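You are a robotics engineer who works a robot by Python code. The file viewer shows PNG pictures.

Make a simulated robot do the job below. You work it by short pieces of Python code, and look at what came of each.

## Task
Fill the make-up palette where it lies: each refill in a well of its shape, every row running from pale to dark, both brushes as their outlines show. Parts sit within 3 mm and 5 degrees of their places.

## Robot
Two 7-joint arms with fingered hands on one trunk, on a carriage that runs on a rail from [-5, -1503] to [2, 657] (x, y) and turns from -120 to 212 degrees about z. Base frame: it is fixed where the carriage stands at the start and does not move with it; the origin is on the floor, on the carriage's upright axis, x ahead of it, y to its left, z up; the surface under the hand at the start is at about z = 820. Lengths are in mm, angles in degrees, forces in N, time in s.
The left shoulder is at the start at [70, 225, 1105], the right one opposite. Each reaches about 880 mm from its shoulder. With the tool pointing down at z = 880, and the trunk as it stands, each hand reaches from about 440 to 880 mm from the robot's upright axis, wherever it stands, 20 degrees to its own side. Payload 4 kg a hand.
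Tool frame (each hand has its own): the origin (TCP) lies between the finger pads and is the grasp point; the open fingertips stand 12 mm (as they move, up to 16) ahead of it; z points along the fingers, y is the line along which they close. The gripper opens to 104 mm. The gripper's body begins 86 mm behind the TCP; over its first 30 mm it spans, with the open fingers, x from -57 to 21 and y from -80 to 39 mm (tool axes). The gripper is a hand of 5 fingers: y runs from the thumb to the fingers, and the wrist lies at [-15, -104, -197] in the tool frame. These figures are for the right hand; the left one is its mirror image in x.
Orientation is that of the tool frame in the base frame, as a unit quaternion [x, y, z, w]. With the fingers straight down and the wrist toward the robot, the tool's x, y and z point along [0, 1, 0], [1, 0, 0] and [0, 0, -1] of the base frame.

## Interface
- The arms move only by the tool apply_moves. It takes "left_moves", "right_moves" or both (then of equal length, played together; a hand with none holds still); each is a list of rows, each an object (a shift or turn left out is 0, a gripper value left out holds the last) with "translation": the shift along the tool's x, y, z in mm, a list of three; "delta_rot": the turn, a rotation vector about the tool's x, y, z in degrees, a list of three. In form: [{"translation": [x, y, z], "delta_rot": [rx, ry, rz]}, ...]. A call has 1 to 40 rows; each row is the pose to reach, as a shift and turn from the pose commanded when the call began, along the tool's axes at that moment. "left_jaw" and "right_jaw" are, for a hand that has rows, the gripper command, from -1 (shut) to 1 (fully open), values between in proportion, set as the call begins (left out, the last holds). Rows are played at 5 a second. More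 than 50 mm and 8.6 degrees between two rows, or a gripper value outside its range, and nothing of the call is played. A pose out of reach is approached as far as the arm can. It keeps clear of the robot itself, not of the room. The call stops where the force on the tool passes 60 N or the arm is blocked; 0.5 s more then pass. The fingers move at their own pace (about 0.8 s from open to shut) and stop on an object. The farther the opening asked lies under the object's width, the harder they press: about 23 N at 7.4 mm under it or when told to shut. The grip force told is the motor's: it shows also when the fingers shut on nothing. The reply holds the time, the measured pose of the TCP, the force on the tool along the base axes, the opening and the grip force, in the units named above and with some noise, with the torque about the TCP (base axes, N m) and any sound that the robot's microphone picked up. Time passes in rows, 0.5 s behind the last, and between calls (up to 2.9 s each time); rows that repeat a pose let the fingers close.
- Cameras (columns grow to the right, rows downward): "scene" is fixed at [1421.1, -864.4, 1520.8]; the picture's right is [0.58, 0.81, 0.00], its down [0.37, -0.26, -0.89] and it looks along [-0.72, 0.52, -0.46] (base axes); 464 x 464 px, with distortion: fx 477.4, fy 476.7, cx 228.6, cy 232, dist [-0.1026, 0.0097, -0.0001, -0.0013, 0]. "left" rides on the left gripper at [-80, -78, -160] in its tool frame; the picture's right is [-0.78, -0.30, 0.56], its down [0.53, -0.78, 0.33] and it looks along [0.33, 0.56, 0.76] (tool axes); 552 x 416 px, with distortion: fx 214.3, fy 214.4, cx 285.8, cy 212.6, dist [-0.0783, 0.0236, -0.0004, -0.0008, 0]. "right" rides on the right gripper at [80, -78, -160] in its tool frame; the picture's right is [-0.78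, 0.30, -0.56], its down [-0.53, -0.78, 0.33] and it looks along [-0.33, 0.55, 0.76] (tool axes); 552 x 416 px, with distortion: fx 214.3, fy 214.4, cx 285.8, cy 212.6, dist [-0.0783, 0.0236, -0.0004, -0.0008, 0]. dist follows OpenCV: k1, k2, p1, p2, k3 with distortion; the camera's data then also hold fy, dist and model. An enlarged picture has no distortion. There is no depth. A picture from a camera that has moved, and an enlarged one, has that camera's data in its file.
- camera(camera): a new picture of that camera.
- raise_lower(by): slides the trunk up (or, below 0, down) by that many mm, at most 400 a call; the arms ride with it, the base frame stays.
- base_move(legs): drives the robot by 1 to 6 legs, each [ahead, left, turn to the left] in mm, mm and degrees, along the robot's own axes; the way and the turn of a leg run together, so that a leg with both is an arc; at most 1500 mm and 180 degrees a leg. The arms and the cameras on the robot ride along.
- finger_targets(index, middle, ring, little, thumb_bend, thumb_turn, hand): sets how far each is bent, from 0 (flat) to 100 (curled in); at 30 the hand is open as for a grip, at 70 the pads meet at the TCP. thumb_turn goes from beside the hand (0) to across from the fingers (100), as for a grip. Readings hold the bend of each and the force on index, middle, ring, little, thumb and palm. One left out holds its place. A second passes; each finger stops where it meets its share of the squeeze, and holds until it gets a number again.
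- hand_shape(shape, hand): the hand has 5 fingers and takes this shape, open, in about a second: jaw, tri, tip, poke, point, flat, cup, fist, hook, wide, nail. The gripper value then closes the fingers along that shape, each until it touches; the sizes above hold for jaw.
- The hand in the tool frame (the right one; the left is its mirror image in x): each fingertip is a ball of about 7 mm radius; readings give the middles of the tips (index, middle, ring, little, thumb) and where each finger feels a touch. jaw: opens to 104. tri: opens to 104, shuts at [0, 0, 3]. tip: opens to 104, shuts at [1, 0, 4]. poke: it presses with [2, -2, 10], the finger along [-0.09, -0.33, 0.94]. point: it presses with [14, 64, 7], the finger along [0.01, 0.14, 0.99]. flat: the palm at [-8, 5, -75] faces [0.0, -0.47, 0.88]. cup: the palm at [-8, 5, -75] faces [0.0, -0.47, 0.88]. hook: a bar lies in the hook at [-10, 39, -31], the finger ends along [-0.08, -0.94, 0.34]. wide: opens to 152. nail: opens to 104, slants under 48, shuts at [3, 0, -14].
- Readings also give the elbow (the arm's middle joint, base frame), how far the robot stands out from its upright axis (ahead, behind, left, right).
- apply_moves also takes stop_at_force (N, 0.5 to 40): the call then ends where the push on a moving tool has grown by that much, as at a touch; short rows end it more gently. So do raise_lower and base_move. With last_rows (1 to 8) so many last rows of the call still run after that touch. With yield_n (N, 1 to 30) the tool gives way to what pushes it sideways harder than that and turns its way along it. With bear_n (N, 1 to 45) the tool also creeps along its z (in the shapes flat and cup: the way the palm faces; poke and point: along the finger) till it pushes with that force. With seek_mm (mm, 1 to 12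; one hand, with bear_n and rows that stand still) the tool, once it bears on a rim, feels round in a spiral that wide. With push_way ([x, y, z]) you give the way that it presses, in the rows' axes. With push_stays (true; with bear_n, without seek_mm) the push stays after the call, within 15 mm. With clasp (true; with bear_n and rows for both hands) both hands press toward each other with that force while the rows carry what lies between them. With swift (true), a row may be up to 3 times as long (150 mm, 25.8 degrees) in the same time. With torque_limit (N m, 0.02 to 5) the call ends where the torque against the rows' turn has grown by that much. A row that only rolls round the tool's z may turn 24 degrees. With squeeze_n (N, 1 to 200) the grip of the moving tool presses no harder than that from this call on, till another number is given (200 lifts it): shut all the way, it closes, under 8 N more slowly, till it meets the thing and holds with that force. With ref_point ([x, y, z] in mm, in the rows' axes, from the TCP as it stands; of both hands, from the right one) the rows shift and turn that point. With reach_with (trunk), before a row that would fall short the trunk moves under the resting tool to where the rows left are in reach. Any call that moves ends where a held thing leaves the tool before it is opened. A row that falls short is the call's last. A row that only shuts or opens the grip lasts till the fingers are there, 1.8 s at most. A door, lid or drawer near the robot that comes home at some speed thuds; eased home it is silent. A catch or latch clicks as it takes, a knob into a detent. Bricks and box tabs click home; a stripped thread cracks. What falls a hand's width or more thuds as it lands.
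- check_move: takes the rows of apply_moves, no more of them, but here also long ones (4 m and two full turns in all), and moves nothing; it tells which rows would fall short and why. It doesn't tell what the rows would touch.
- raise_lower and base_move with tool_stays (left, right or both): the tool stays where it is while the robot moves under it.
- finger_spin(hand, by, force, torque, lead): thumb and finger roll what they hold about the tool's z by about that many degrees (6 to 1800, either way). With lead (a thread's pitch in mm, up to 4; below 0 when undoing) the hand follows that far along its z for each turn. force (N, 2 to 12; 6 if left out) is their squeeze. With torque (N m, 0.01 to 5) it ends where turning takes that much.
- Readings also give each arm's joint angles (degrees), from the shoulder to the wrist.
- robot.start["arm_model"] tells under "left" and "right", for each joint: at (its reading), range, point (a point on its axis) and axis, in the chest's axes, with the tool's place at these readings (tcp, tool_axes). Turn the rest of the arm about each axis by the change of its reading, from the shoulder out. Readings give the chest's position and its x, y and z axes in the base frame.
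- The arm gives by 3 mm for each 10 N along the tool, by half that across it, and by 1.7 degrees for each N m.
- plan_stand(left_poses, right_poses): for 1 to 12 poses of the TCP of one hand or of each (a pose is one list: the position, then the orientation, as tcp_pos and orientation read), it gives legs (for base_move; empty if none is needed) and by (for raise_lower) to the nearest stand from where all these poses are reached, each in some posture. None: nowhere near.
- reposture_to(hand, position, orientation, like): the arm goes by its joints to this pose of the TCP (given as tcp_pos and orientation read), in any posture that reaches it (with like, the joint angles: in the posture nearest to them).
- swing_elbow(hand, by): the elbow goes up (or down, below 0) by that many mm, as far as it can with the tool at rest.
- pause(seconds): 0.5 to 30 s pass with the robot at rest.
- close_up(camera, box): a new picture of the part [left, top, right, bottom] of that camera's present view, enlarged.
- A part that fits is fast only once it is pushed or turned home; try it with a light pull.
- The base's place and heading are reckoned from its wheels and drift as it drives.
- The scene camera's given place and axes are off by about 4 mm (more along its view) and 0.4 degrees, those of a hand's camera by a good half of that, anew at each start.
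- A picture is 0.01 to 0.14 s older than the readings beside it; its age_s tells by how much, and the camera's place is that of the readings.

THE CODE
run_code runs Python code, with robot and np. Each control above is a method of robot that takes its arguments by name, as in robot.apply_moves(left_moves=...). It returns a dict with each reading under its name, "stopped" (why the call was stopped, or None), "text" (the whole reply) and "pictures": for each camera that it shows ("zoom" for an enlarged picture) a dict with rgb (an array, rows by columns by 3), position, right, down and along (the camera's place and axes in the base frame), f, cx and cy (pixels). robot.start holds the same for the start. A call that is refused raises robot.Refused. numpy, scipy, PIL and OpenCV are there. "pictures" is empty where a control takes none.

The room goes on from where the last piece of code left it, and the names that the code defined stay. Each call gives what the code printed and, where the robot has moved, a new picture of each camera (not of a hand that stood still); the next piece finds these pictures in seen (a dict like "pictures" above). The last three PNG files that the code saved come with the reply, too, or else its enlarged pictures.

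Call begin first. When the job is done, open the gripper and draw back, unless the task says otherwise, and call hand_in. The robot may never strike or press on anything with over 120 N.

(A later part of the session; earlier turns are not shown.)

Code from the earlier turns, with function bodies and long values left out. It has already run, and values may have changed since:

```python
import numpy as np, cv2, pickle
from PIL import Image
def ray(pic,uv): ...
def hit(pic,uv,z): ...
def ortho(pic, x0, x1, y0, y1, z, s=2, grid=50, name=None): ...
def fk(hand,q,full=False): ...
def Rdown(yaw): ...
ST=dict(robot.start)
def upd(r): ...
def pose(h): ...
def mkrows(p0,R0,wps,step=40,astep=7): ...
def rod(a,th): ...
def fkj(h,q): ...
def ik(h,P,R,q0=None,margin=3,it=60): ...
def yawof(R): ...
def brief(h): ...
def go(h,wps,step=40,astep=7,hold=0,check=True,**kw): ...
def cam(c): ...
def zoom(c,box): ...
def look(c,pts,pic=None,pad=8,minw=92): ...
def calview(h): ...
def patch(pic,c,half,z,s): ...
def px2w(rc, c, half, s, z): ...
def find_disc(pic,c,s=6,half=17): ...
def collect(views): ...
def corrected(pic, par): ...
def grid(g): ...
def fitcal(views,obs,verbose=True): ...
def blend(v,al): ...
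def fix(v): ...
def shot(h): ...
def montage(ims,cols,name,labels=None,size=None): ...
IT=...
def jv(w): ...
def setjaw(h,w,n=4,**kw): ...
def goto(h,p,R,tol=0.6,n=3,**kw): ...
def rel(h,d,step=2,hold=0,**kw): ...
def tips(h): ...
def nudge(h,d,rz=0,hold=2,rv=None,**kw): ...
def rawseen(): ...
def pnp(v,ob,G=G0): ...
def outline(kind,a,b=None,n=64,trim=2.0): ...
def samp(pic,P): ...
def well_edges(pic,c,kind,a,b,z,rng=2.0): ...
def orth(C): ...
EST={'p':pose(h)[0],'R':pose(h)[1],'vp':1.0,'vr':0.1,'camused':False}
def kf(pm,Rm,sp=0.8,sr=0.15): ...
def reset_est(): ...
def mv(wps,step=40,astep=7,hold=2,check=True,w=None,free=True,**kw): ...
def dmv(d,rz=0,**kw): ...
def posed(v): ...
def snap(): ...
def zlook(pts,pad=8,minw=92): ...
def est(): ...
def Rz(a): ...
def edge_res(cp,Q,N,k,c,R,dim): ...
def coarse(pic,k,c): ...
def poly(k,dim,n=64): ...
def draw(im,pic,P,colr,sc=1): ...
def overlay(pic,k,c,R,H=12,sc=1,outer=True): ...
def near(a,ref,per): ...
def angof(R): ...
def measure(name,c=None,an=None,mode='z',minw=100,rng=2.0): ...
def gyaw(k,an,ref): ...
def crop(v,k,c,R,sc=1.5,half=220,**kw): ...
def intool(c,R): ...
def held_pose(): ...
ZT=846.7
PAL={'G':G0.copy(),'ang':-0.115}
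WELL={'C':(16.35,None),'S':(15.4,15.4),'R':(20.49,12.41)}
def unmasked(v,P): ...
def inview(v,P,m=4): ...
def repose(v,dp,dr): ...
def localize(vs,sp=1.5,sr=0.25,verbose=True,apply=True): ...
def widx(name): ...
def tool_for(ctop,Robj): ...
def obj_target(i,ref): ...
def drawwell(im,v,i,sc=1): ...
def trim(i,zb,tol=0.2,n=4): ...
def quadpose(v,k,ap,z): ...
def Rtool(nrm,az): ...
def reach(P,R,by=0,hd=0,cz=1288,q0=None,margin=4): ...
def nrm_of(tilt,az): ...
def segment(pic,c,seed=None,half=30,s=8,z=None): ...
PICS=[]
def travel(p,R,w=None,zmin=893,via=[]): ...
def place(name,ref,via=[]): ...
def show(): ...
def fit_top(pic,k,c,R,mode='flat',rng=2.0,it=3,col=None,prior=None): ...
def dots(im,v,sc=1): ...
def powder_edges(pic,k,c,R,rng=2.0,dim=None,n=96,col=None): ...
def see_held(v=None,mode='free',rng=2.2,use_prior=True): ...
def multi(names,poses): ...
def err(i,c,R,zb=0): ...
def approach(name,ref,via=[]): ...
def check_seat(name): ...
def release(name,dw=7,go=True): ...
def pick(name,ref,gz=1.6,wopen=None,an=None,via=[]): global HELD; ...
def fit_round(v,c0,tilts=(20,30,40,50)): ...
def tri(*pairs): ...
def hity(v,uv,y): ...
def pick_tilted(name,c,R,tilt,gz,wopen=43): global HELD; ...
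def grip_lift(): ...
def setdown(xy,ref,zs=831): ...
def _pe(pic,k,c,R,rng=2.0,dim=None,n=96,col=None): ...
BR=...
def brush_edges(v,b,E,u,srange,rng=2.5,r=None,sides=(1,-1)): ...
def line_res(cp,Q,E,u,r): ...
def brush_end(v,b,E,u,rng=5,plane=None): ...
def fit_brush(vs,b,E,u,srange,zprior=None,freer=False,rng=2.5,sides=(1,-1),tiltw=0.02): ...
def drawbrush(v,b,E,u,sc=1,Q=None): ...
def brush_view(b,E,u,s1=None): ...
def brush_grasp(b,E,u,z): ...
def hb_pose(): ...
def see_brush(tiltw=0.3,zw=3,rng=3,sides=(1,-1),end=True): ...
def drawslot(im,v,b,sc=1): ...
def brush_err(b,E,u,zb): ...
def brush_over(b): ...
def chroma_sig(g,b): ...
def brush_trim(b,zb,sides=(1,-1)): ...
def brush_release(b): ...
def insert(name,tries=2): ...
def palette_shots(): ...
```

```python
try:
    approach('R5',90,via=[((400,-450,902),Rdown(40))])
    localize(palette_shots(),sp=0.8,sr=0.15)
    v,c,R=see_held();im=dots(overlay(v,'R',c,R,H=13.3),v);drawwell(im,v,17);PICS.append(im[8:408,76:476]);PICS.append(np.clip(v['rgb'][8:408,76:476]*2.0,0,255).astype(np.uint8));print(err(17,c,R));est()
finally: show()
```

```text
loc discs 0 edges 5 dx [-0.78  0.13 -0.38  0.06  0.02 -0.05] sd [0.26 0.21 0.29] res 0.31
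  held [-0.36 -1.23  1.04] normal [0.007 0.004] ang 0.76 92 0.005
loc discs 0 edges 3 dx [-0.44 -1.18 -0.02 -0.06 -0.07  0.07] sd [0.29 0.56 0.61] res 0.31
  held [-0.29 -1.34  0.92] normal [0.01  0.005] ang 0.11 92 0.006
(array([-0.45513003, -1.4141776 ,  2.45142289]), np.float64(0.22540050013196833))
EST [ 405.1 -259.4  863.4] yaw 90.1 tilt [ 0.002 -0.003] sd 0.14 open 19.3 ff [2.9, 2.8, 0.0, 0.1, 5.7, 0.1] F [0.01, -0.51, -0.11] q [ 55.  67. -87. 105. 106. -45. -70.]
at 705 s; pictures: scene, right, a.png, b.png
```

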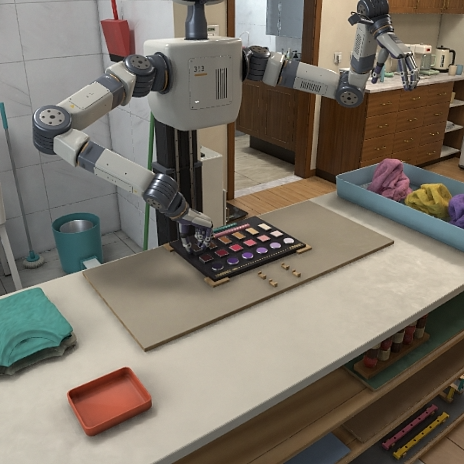

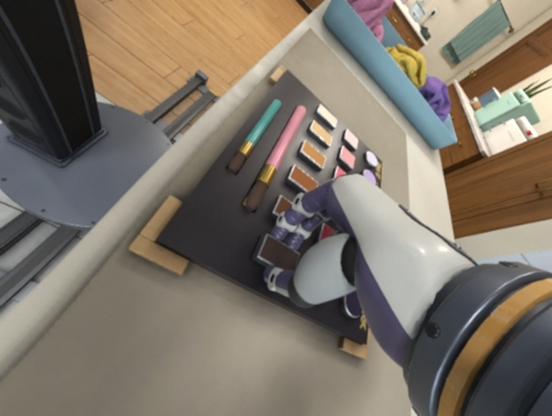

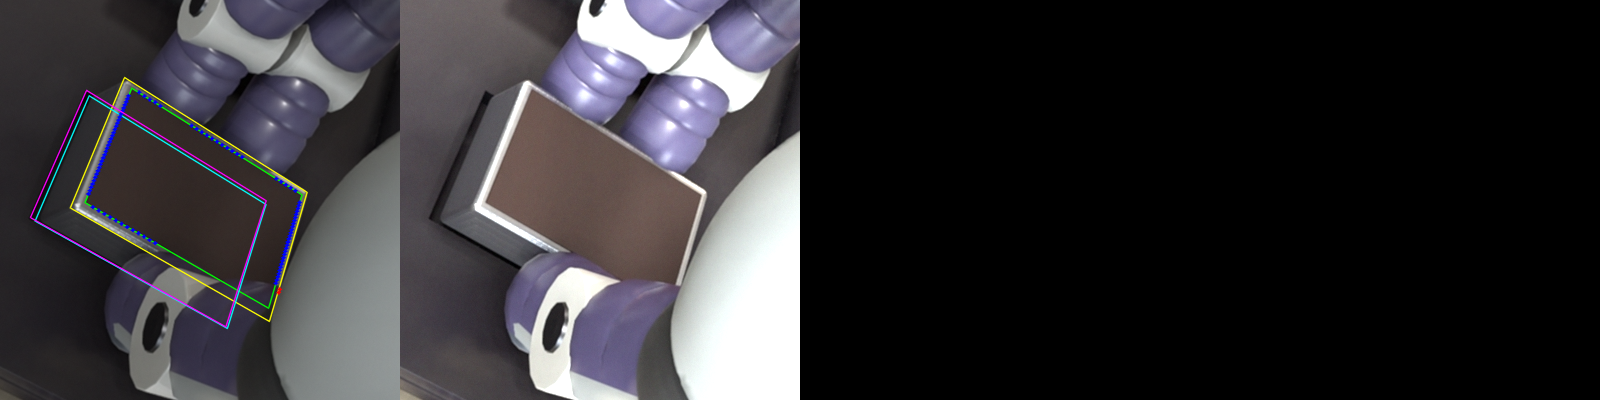

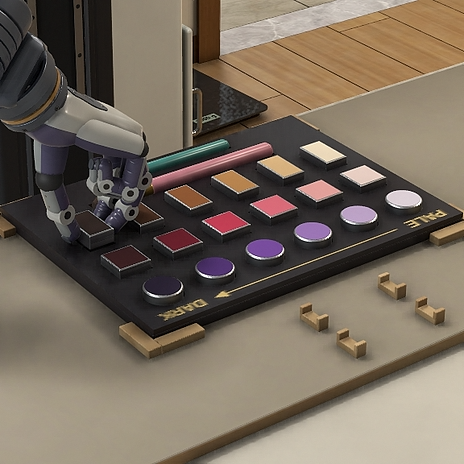

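```python
def well_direct(v,i):
    G=PAL['G'][i].copy();d=np.zeros(3)
    for it in range(2):
        Q,N=well_edges(v,G+d,'R',*WELL['R'],ZT,rng=1.8 if it==0 else 0.8)
        a=(N[:,0]<-.5);b_=(N[:,1]<-.5)&(Q[:,0]<G[0]-6)
        d[0]=np.median(Q[a,0])+WELL['R'][0]-G[0];d[1]=np.median(Q[b_,1])+WELL['R'][1]-G[1]
    print('  well',d.round(2),a.sum(),b_.sum(),Q[a,0].std().round(2),Q[b_,1].std().round(2));return d
for it in range(3):
    v,c,R=see_held();d=well_direct(v,17);EST['p']=EST['p']-d;c=c-d
    e,da=err(17,c,R,2.3);print('  err',e.round(2),round(da,2))
    if np.hypot(*e[:2])<0.45 or it==2: break
    dmv(-e*0.8,rz=-da*0.8)
dmv([-e[0]*0.8,-e[1]*0.8,-e[2]-1.0],step=4,hold=0)
r=dmv([0,0,-7],step=0.7,hold=0,stop_at_force=3);upd(robot.pause(seconds=0.5));est()
localize(palette_shots())
v,c,R=see_held();print(err(17,c,R))
im=overlay(v,'R',c,R,H=13.3);drawwell(im,v,17)
a=look('scene',[c],minw=40)
montage([im,np.clip(v['rgb']*2.0,0,255).astype(np.uint8),a['rgb']],3,'a.png')
```

```text
held [-0.27 -1.35  0.88] normal [0.011 0.005] ang 0.12 92 0.005
  well [-0.25 -0.4   0.  ] 16 6 0.02 0.04
  err [-0.24 -1.03  0.2 ] 0.24
  held [-0.25 -1.37  0.84] normal [0.014 0.005] ang -0.09 92 0.005
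  well [-0.3 -0.2  0. ] 16 6 0.02 0.05
  err [ 0.39  0.04 -0.03] 0.02
STOPPED stopped in row 6 (right hand): the force on the tool changed by as much as was asked; the commanded pose now l
EST [ 407.  -257.3  859.7] yaw 89.8 tilt [-0.004 -0.   ] sd 0.80 open 19.2 ff [2.9, 3.0, 0.0, 0.0, 6.4, 0.1] F [0.24, -0.6, 0.7] q [ 54.  67. -87. 104. 106. -45. -70.]
loc discs 0 edges 3 dx [-1.88 -1.62  1.08  0.04 -0.06 -0.1 ] sd [0.38 0.84 0.99] res 0.22
  held [ 0.39 -1.59  0.79] normal [0.029 0.001] ang -0.60 92 0.006
(array([-1.1348742 , -0.74800852,  0.17956813]), np.float64(-0.48745190338574673))
at 708 s; pictures: scene, right, a.png
```

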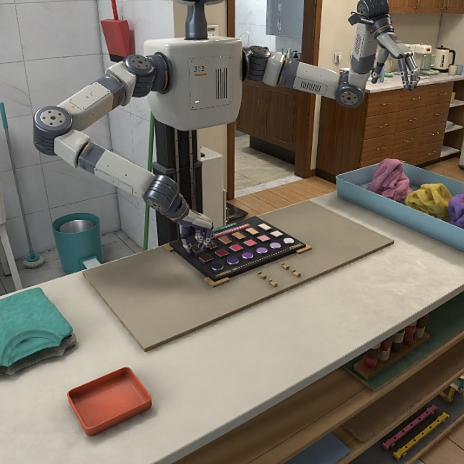

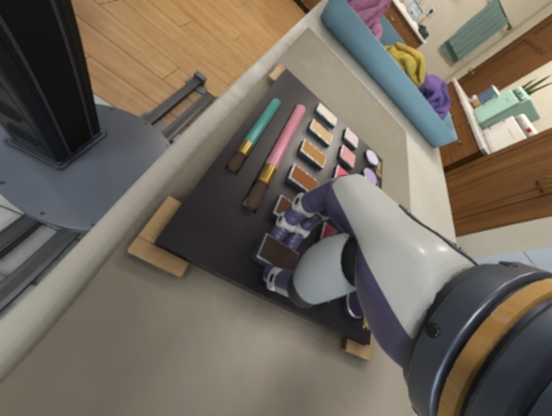

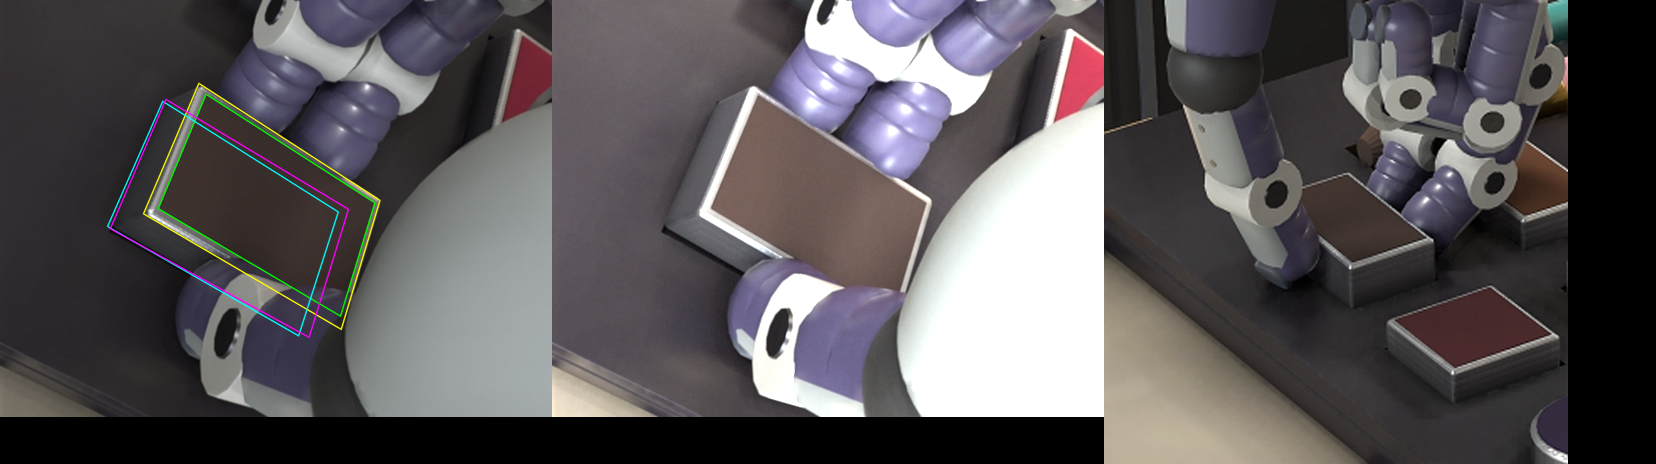

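```python
dmv([0.7,-0.2,-0.3]);est()
v,c,R=see_held()
PICS.append(np.clip(v['rgb'][8:408,76:476]*2.0,0,255).astype(np.uint8))
def palette_shots():
    s=snap()
    return [posed(zoom('right',b)) for b in ([150,120,330,256],[50,250,270,416],[215,280,395,416])]
try:
    mv([(EST['p']+[0,0,0.3],None)],hold=4,check=False,w=31)
    dmv([0,0,22],step=8,hold=0)
    mv([((450,-300,915),Rdown(50))],step=20)
    ok=release('R5',go=False)
finally: show()
```

```text
EST [ 406.1 -258.7  860.6] yaw 89.7 tilt [-0.004  0.   ] sd 0.20 open 19.2 ff [2.8, 3.0, 0.1, 0.0, 6.3, 0.0] F [0.0, 0.1, 0.51] q [ 54.  67. -87. 104. 106. -45. -70.]
  held [ 0.43 -1.61  0.76] normal [0.03  0.001] ang -0.59 92 0.005
loc discs 0 edges 10 dx [ 0.01  0.26 -0.5   0.12  0.06  0.01] sd [0.16 0.12 0.31] res 0.17
R5 seat [0.08 0.43 7.78] normal [0.    0.004] ang -0.33 96 0.006
R5 SEATED [-0.09  0.3 ]
at 714 s; pictures: scene, right, a.png, b.png
```

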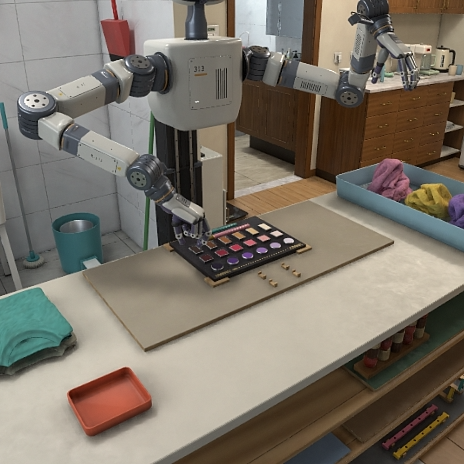

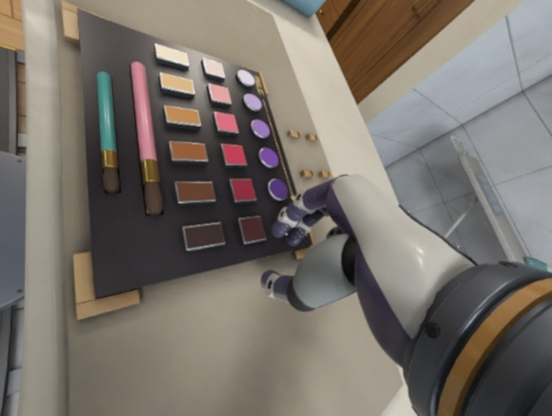

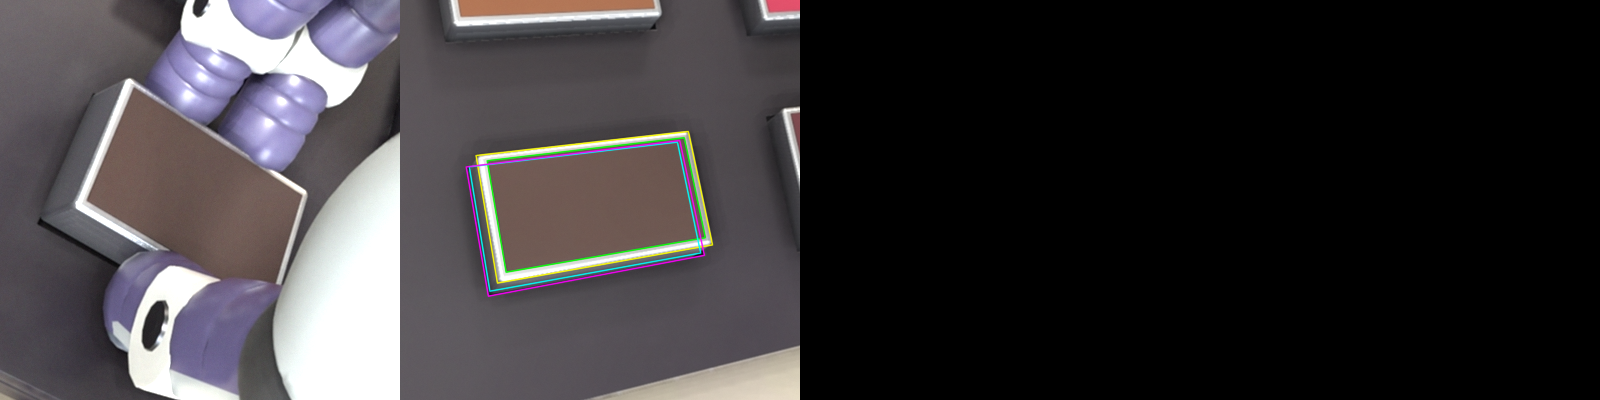

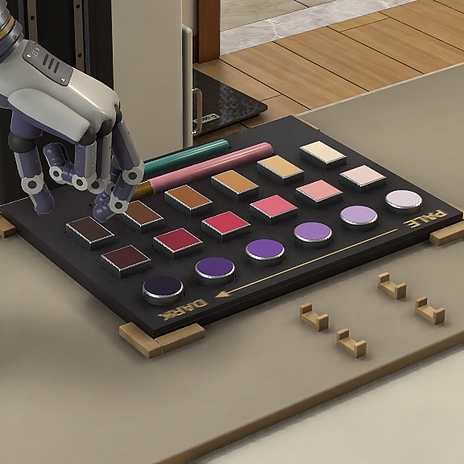

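```python
def palette_shots():
    s=snap()
    return [posed(zoom('right',b)) for b in ([40,60,300,256],[40,220,300,416])]
NAMES=[k+str(j) for k in 'CSR' for j in range(6)]
O={n:[] for n in NAMES};BV=[]
for p,yaw in [((540,-290,925),30),((600,-190,925),10),((470,-200,925),0),((470,-140,935),75)]:
    travel(p,Rdown(yaw));localize(palette_shots())
    s=snap()
    for nm in NAMES:
        i=widx(nm);c=np.r_[PAL['G'][i][:2],855]
        pts=c+np.array([[0,0,0],[18,14,0],[-18,-14,0],[18,-14,0],[-18,14,0]])
        if not (inview(s,pts,8).all() and unmasked(s,pts).all()): continue
        v=zlook(pts,minw=92)
        try: cc,R,n,e=fit_top(v,nm[0],c,Rz(PAL['ang']),'free',rng=2.0)
        except Exception as ex: continue
        if n>60: O[nm].append((v['position'],cc,R))
    for b in 'PT':
        E=np.r_[BR[b]['slot']+[0,BR[b]['L']/2],841.7+BR[b]['r']];u=np.array([0,-1.,0])
        if inview(s,np.array([E,E+u*BR[b]['Lh']]),5).all(): BV.append((b,zlook([E,E+u*BR[b]['Lh']],pad=12)))
for nm,o in O.items():
    w=np.r_[PAL['G'][widx(nm)][:2],ZT]
    if len(o)<2: print(nm,len(o),[(c-w).round(1) for _,c,_ in o]);continue
    ds=[(c-p)/np.linalg.norm(c-p) for p,c,R in o]
    A=sum(np.eye(3)-np.outer(d,d) for d in ds);bb=sum((np.eye(3)-np.outer(d,d))@q[0] for d,q in zip(ds,o))
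    print(nm,len(o),(np.linalg.solve(A,bb)-w).round(1),'tilt %.1f'%np.degrees(np.hypot(*np.median([R[:2,2] for _,_,R in o],0))),'yaw %.1f'%np.median([angof(R) for _,_,R in o]))
for b in 'PT':
    vs=[v for bb,v in BV if bb==b]
    E=np.r_[BR[b]['slot']+[0,BR[b]['L']/2],841.7+BR[b]['r']]
    E,u,r,n,e=fit_brush(vs,b,E,[0,-1.,0],(8,BR[b]['Lh']-6),rng=2.5);print(b,len(vs),E.round(1),(E+u*BR[b]['L']).round(1),'expected z',841.7+BR[b]['r'],n,round(e,2))
```

```text
loc discs 0 edges 18 dx [-0.16 -0.21  0.13 -0.03  0.   -0.03] sd [0.15 0.06 0.21] res 0.23
loc discs 0 edges 9 dx [-0.08 -0.4  -0.04 -0.08 -0.18 -0.03] sd [0.32 0.16 0.41] res 0.23
loc discs 0 edges 17 dx [-0.08 -0.27  0.09 -0.12  0.21 -0.03] sd [0.13 0.1  0.12] res 0.22
loc discs 0 edges 17 dx [-0.13 -0.06  0.26  0.02  0.12 -0.06] sd [0.12 0.08 0.07] res 0.21
C0 2 [ 0.2 -0.3  8.2] tilt 0.6 yaw -0.1
C1 3 [-0.5 -0.4  8.2] tilt 0.2 yaw -0.1
C2 3 [-0.4 -0.1  8.1] tilt 0.2 yaw -0.1
C3 3 [-0.5 -0.1  8.3] tilt 0.3 yaw -0.1
C4 2 [-0.5 -0.5  8.5] tilt 0.3 yaw -0.1
C5 3 [-0.4 -0.7  8.9] tilt 0.4 yaw -0.1
S0 2 [ 0.4 -1.   8.7] tilt 0.1 yaw -0.1
S1 2 [ 0.2 -0.3  8.2] tilt 0.3 yaw 0.1
S2 2 [-0.3  0.2  8.3] tilt 0.3 yaw -0.1
S3 2 [-0.2 -0.4  8.3] tilt 0.3 yaw 0.4
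S4 2 [0.6 0.1 8.5] tilt 0.3 yaw -0.2
S5 2 [-0.3 -0.5  8.8] tilt 0.2 yaw -0.6
R0 1 [array([ 0.1, -0.3,  8.4])]
R1 2 [ 0.5 -0.   9. ] tilt 0.3 yaw -0.4
R2 2 [ 0.4 -0.4  8.9] tilt 0.4 yaw 0.8
R3 2 [ 0.2 -0.1  9.1] tilt 0.2 yaw 0.4
R4 3 [-0.3 -0.4  8.7] tilt 0.2 yaw -0.5
R5 2 [-0.2  0.1  8.6] tilt 1.1 yaw -0.5
P 1 [365.3 -39.5 851. ] [ 364.7 -229.5  848.7] expected z 849.2 80 0.05
T 1 [332.4 -64.4 849.6] [ 331.7 -204.4  848.9] expected z 847.7 80 0.0
at 721 s; pictures: scene, right, 1968_zoom.png, 1970_zoom.png, 1972_zoom.png
```

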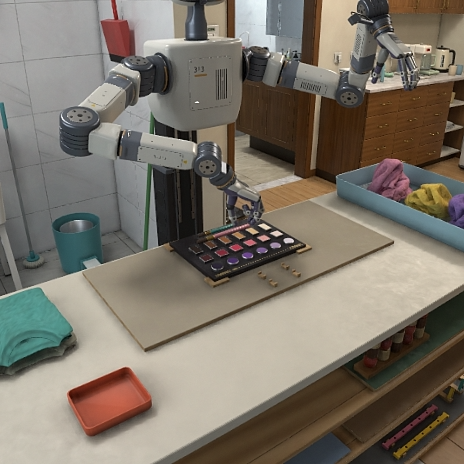

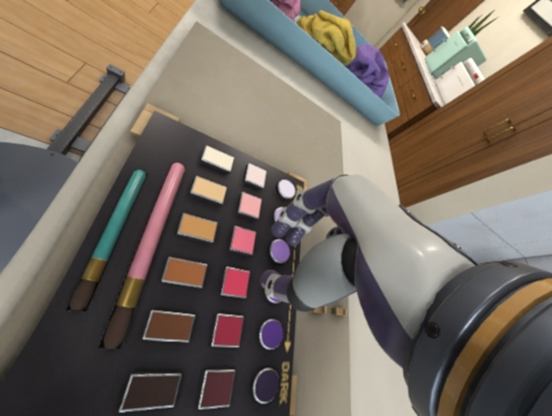

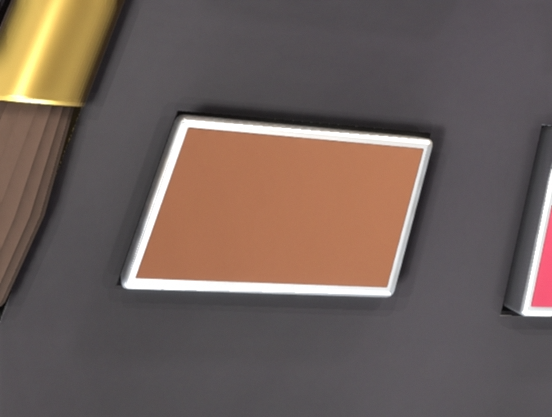

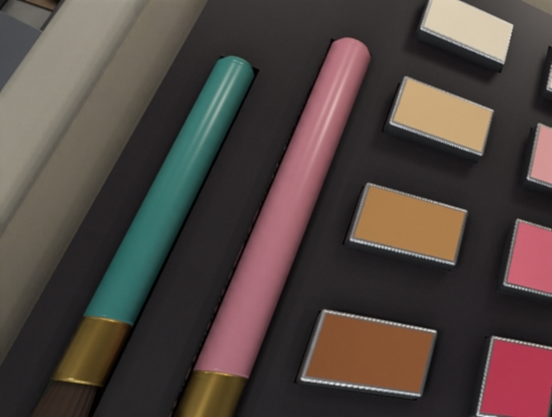

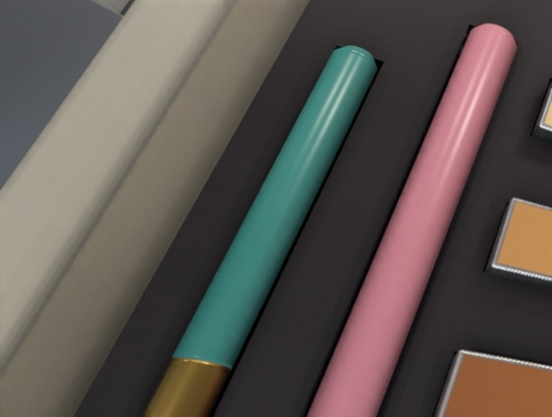

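```python
BV={'P':[],'T':[]}
for p,yaw in [((400,-170,925),60),((385,-200,925),0),((480,-170,925),-20)]:
    travel(p,Rdown(yaw));localize(palette_shots());s=snap()
    print('cam',s['position'].round())
    for b in 'PT':
        E=np.r_[BR[b]['slot']+[0,BR[b]['L']/2],841.7+BR[b]['r']];u=np.array([0,-1.,0])
        BV[b].append(zlook([E,E+u*BR[b]['Lh']],pad=10))
ims=[]
for b in 'PT':
    E=np.r_[BR[b]['slot']+[0,BR[b]['L']/2],841.7+BR[b]['r']]
    E,u,r,n,e=fit_brush(BV[b],b,E,[0,-1.,0],(8,BR[b]['Lh']-6),rng=2.5,freer=True);print(b,E.round(1),(E+u*BR[b]['L']).round(1),'expected z',841.7+BR[b]['r'],'r %.2f'%r,n,round(e,2))
    sh=brush_end(BV[b][2],b,E,u);print('end shift',np.round(sh,2))
    ims+=[drawbrush(v,b,E,u) for v in BV[b]]
montage(ims,3,'a.png')
```

```text
loc discs 0 edges 9 dx [ 0.   -0.24  0.23 -0.07  0.16 -0.04] sd [0.15 0.15 0.16] res 0.31
cam [ 293. -196. 1085.]
loc discs 0 edges 14 dx [-0.26 -1.    1.15 -0.06  0.12 -0.2 ] sd [0.09 0.1  0.2 ] res 0.22
cam [ 309. -121. 1086.]
loc discs 0 edges 16 dx [ 0.63  0.47  0.03 -0.37  0.02 -0.09] sd [0.16 0.14 0.15] res 0.20
cam [ 437.  -67. 1084.]
P [365.1 -39.5 849.8] [ 364.5 -229.5  850.3] expected z 849.2 r 7.58 226 0.1
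end shift [-1.    0.11]
T [331.3 -64.4 852.5] [ 330.9 -204.4  852. ] expected z 847.7 r 5.86 160 0.04
end shift [-5.02  0.01]
at 726 s; pictures: scene, right, a.png
```

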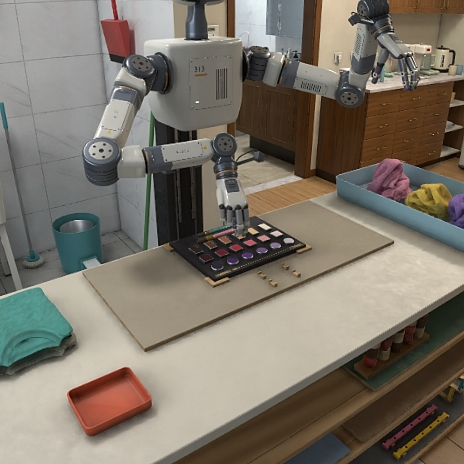

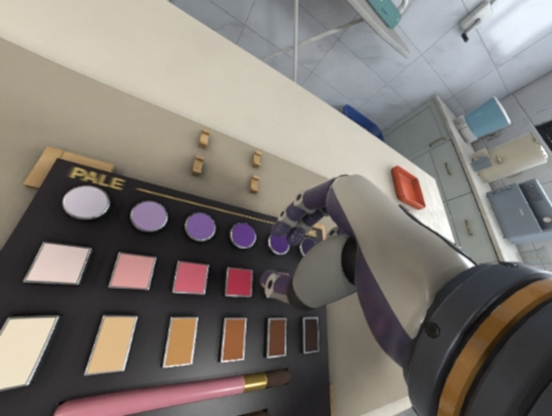

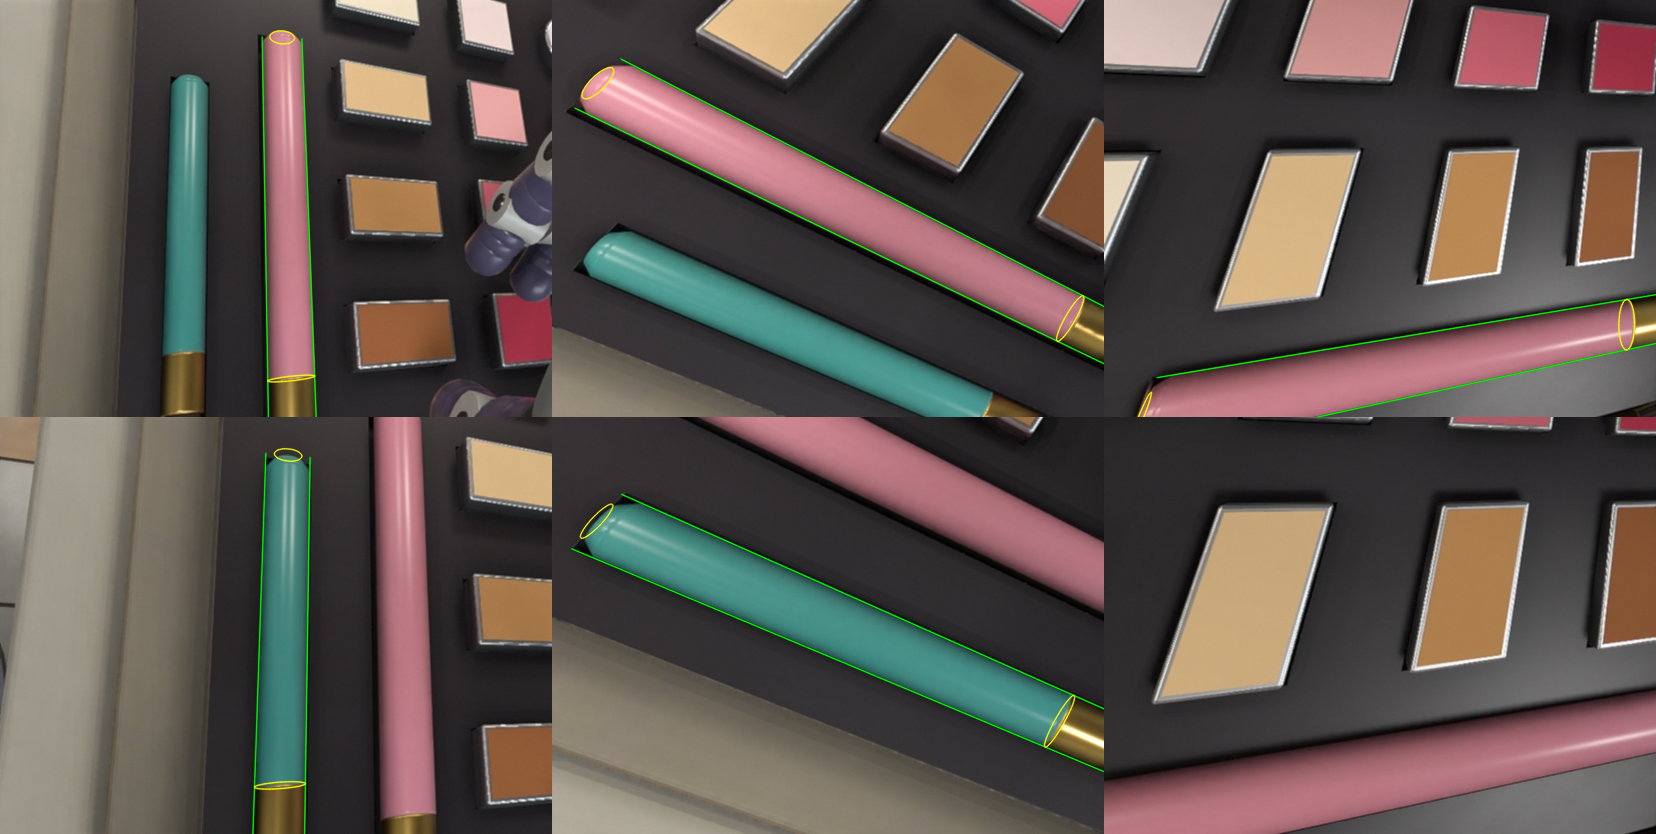

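```python
travel((435,-180,930),Rdown(-20));localize(palette_shots());s=snap();print('cam',s['position'].round())
b='T';E=np.r_[BR[b]['slot']+[0,BR[b]['L']/2],841.7+BR[b]['r']];u=np.array([0,-1.,0])
v3=zlook([E,E+u*140],pad=10)
vs=BV['T'][:2]+[v3]
E,u,r,n,e=fit_brush(vs,b,E,[0,-1.,0],(8,BR[b]['Lh']-6),rng=2.5,freer=True);print(b,E.round(1),(E+u*BR[b]['L']).round(1),'expected z',841.7+BR[b]['r'],'r %.2f'%r,n,round(e,2))
print('end shift',np.round(brush_end(v3,b,E,u),2))
Image.fromarray(drawbrush(v3,b,E,u,1.5)).save('a.png')
```

```text
loc discs 0 edges 16 dx [-0.21 -0.67  0.17  0.06  0.09  0.06] sd [0.13 0.13 0.18] res 0.19
cam [ 390.  -81. 1090.]
T [331.9 -64.4 848.5] [ 331.3 -204.4  848.6] expected z 847.7 r 5.97 240 0.1
end shift [0.45 0.07]
at 727 s; pictures: scene, right, a.png
```

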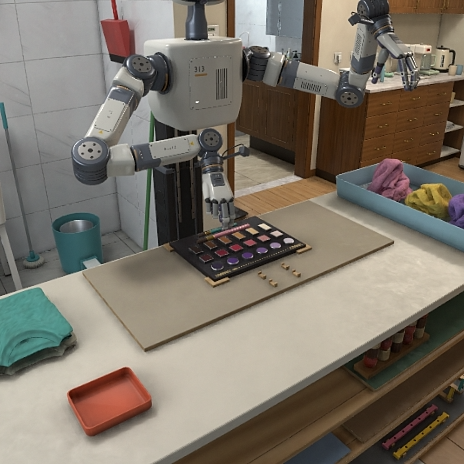

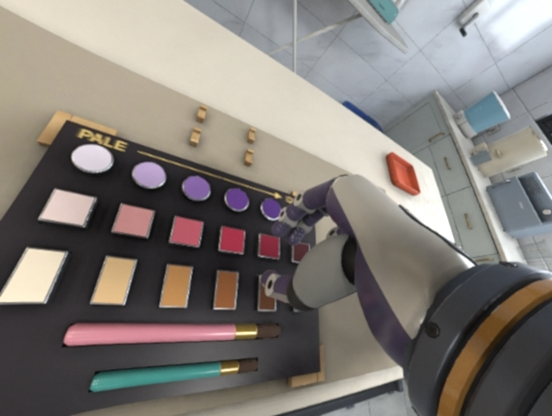

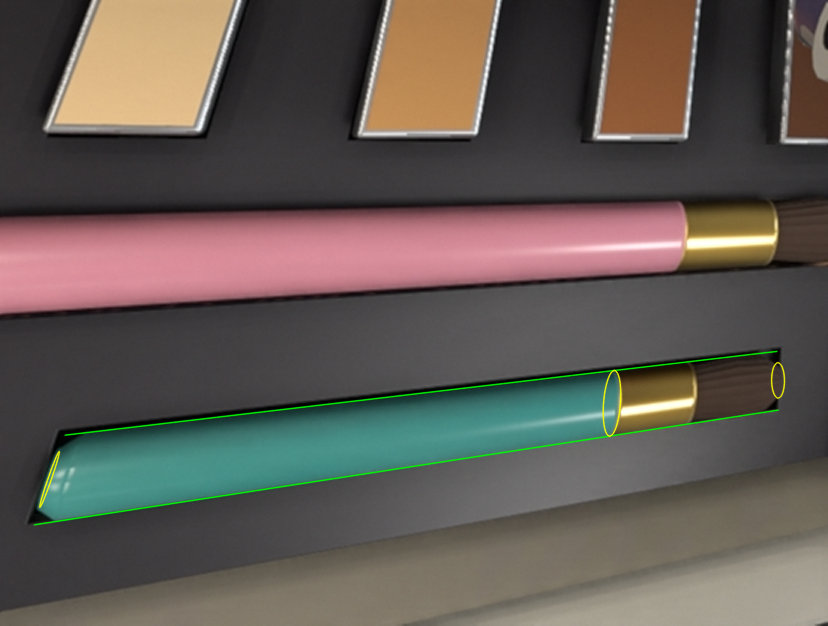

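```python
mv([((450,-200,1000),Rdown(0)),((520,-450,1100),Rdown(10))],step=30)
r=upd(robot.hand_shape(shape='jaw',hand='right'))
mv([(EST['p'],None)],check=False,hold=4,right_jaw=1);est()
upd(robot.pause(seconds=2))
a=look('scene',[[315,30,847],[315,-300,847],[560,30,847],[560,-300,847]],pad=2)
Image.fromarray(cv2.resize(a['rgb'],None,fx=2,fy=2,interpolation=cv2.INTER_CUBIC)).save('a.png')
z=zlook([[310,30,847],[310,-300,847],[560,30,847],[560,-300,847]],pad=2)
o=ortho(z,290,580,-320,50,855,2.5,grid=0,name='b.png')
for k in range(3):
    cols=[np.median(samp(z,np.r_[PAL['G'][k*6+j][:2],855]+np.array([[a_,b_,0] for a_ in(-4,0,4) for b_ in(-4,0,4)])),0) for j in range(6)]
    print('CSR'[k],[int(c@[.299,.587,.114]) for c in cols])
```

```text
EST [ 519.  -449.2 1098.2] yaw 10.3 tilt [0.002 0.   ] sd 0.74 open 96.3 ff [0.1, 0.0, 0.0, 0.0, 0.0, 0.0] F [0.19, -0.22, -0.11] q [ 61.  86. -58. 107.  82. -57.  13.]
Traceback (most recent call last):
  File "code94", line 12, in <module>
    print('CSR'[k],[int(c@[.299,.587,.114]) for c in cols])
                    ~~~^^^^^^^^^^^^^^^^^^^^
ValueError: cannot convert float NaN to integer
at 735 s; pictures: scene, right, a.png, b.png
```

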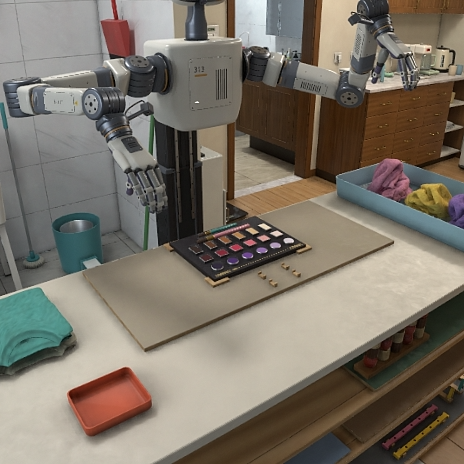

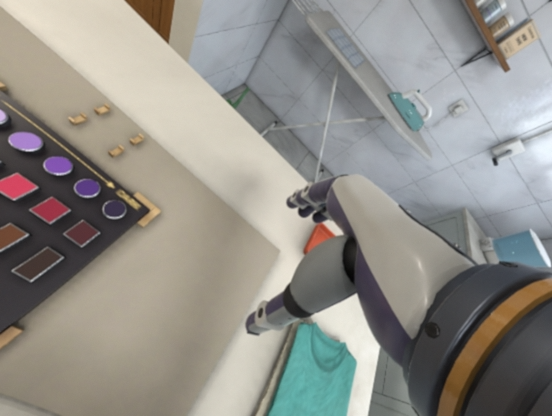

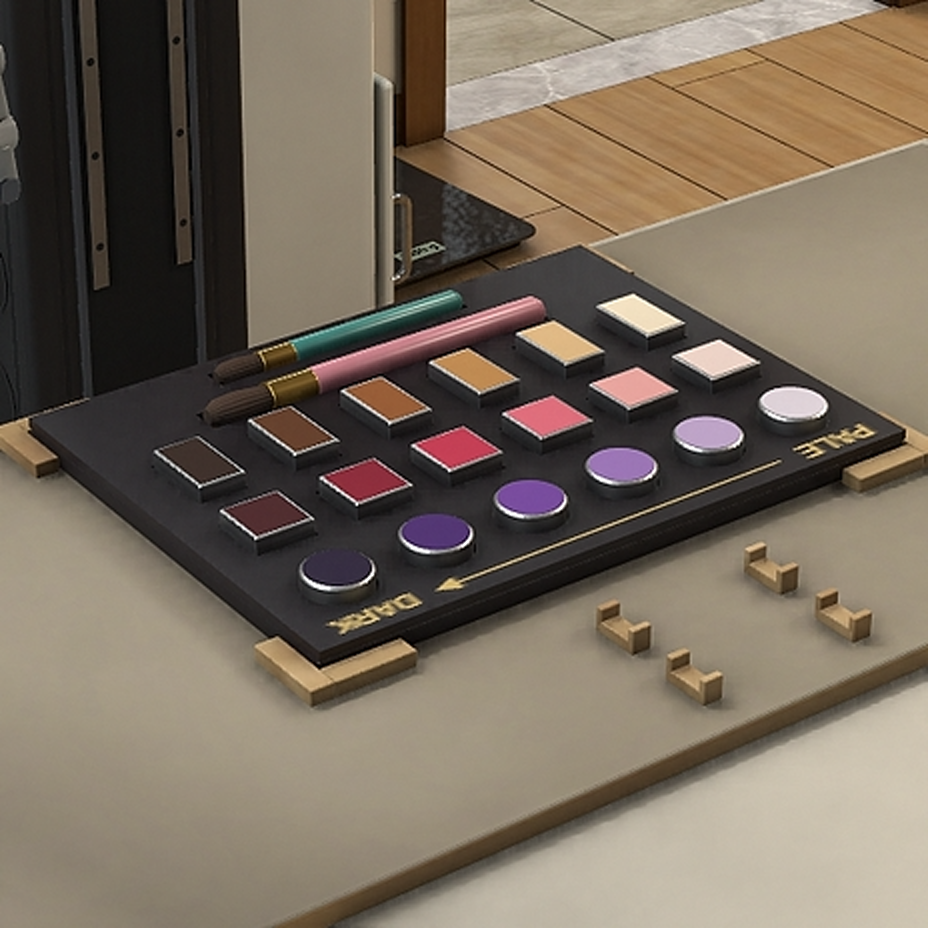

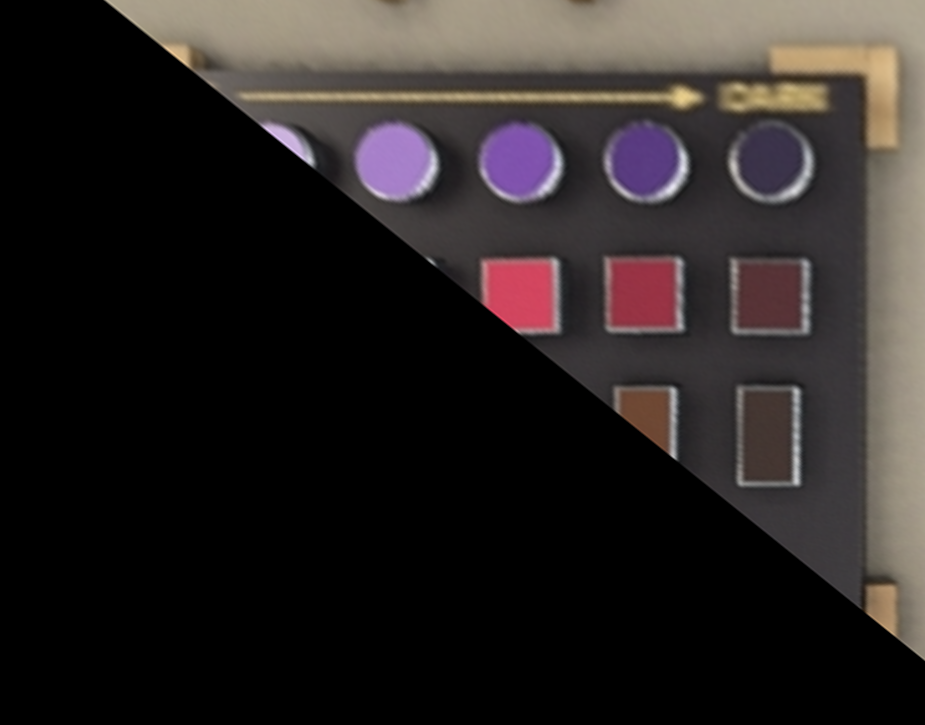

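```python
im=cv2.resize(a['rgb'],None,fx=2,fy=2,interpolation=cv2.INTER_CUBIC).astype(float)
for nm,pts in (('round',[(793,404),(708,434),(620,464),(530,496),(436,531),(337,567)]),('square',[(716,356),(633,385),(547,414),(457,446),(364,479),(266,513)]),('rect',[(640,314),(560,341),(474,370),(386,399),(294,429),(198,460)])):
    print(nm,[int(im[y-4:y+5,x-6:x+7].mean((0,1))@[.299,.587,.114]) for x,y in pts])
print(ST['right_tcp_pos'],ST['right_opening'],ST['left_tcp_pos'],ST['left_opening'])
```

```text
round [214, 175, 136, 99, 70, 50]
square [216, 183, 145, 105, 76, 56]
rect [225, 190, 147, 106, 74, 52]
[518.0, -449.5, 1099.0] 96.3 [556.9, 317.0, 1279.5] 103.7
at 735 s; pictures: none, as the robot has not moved
```

Request:
hand_in()

```text
Handed in.
```

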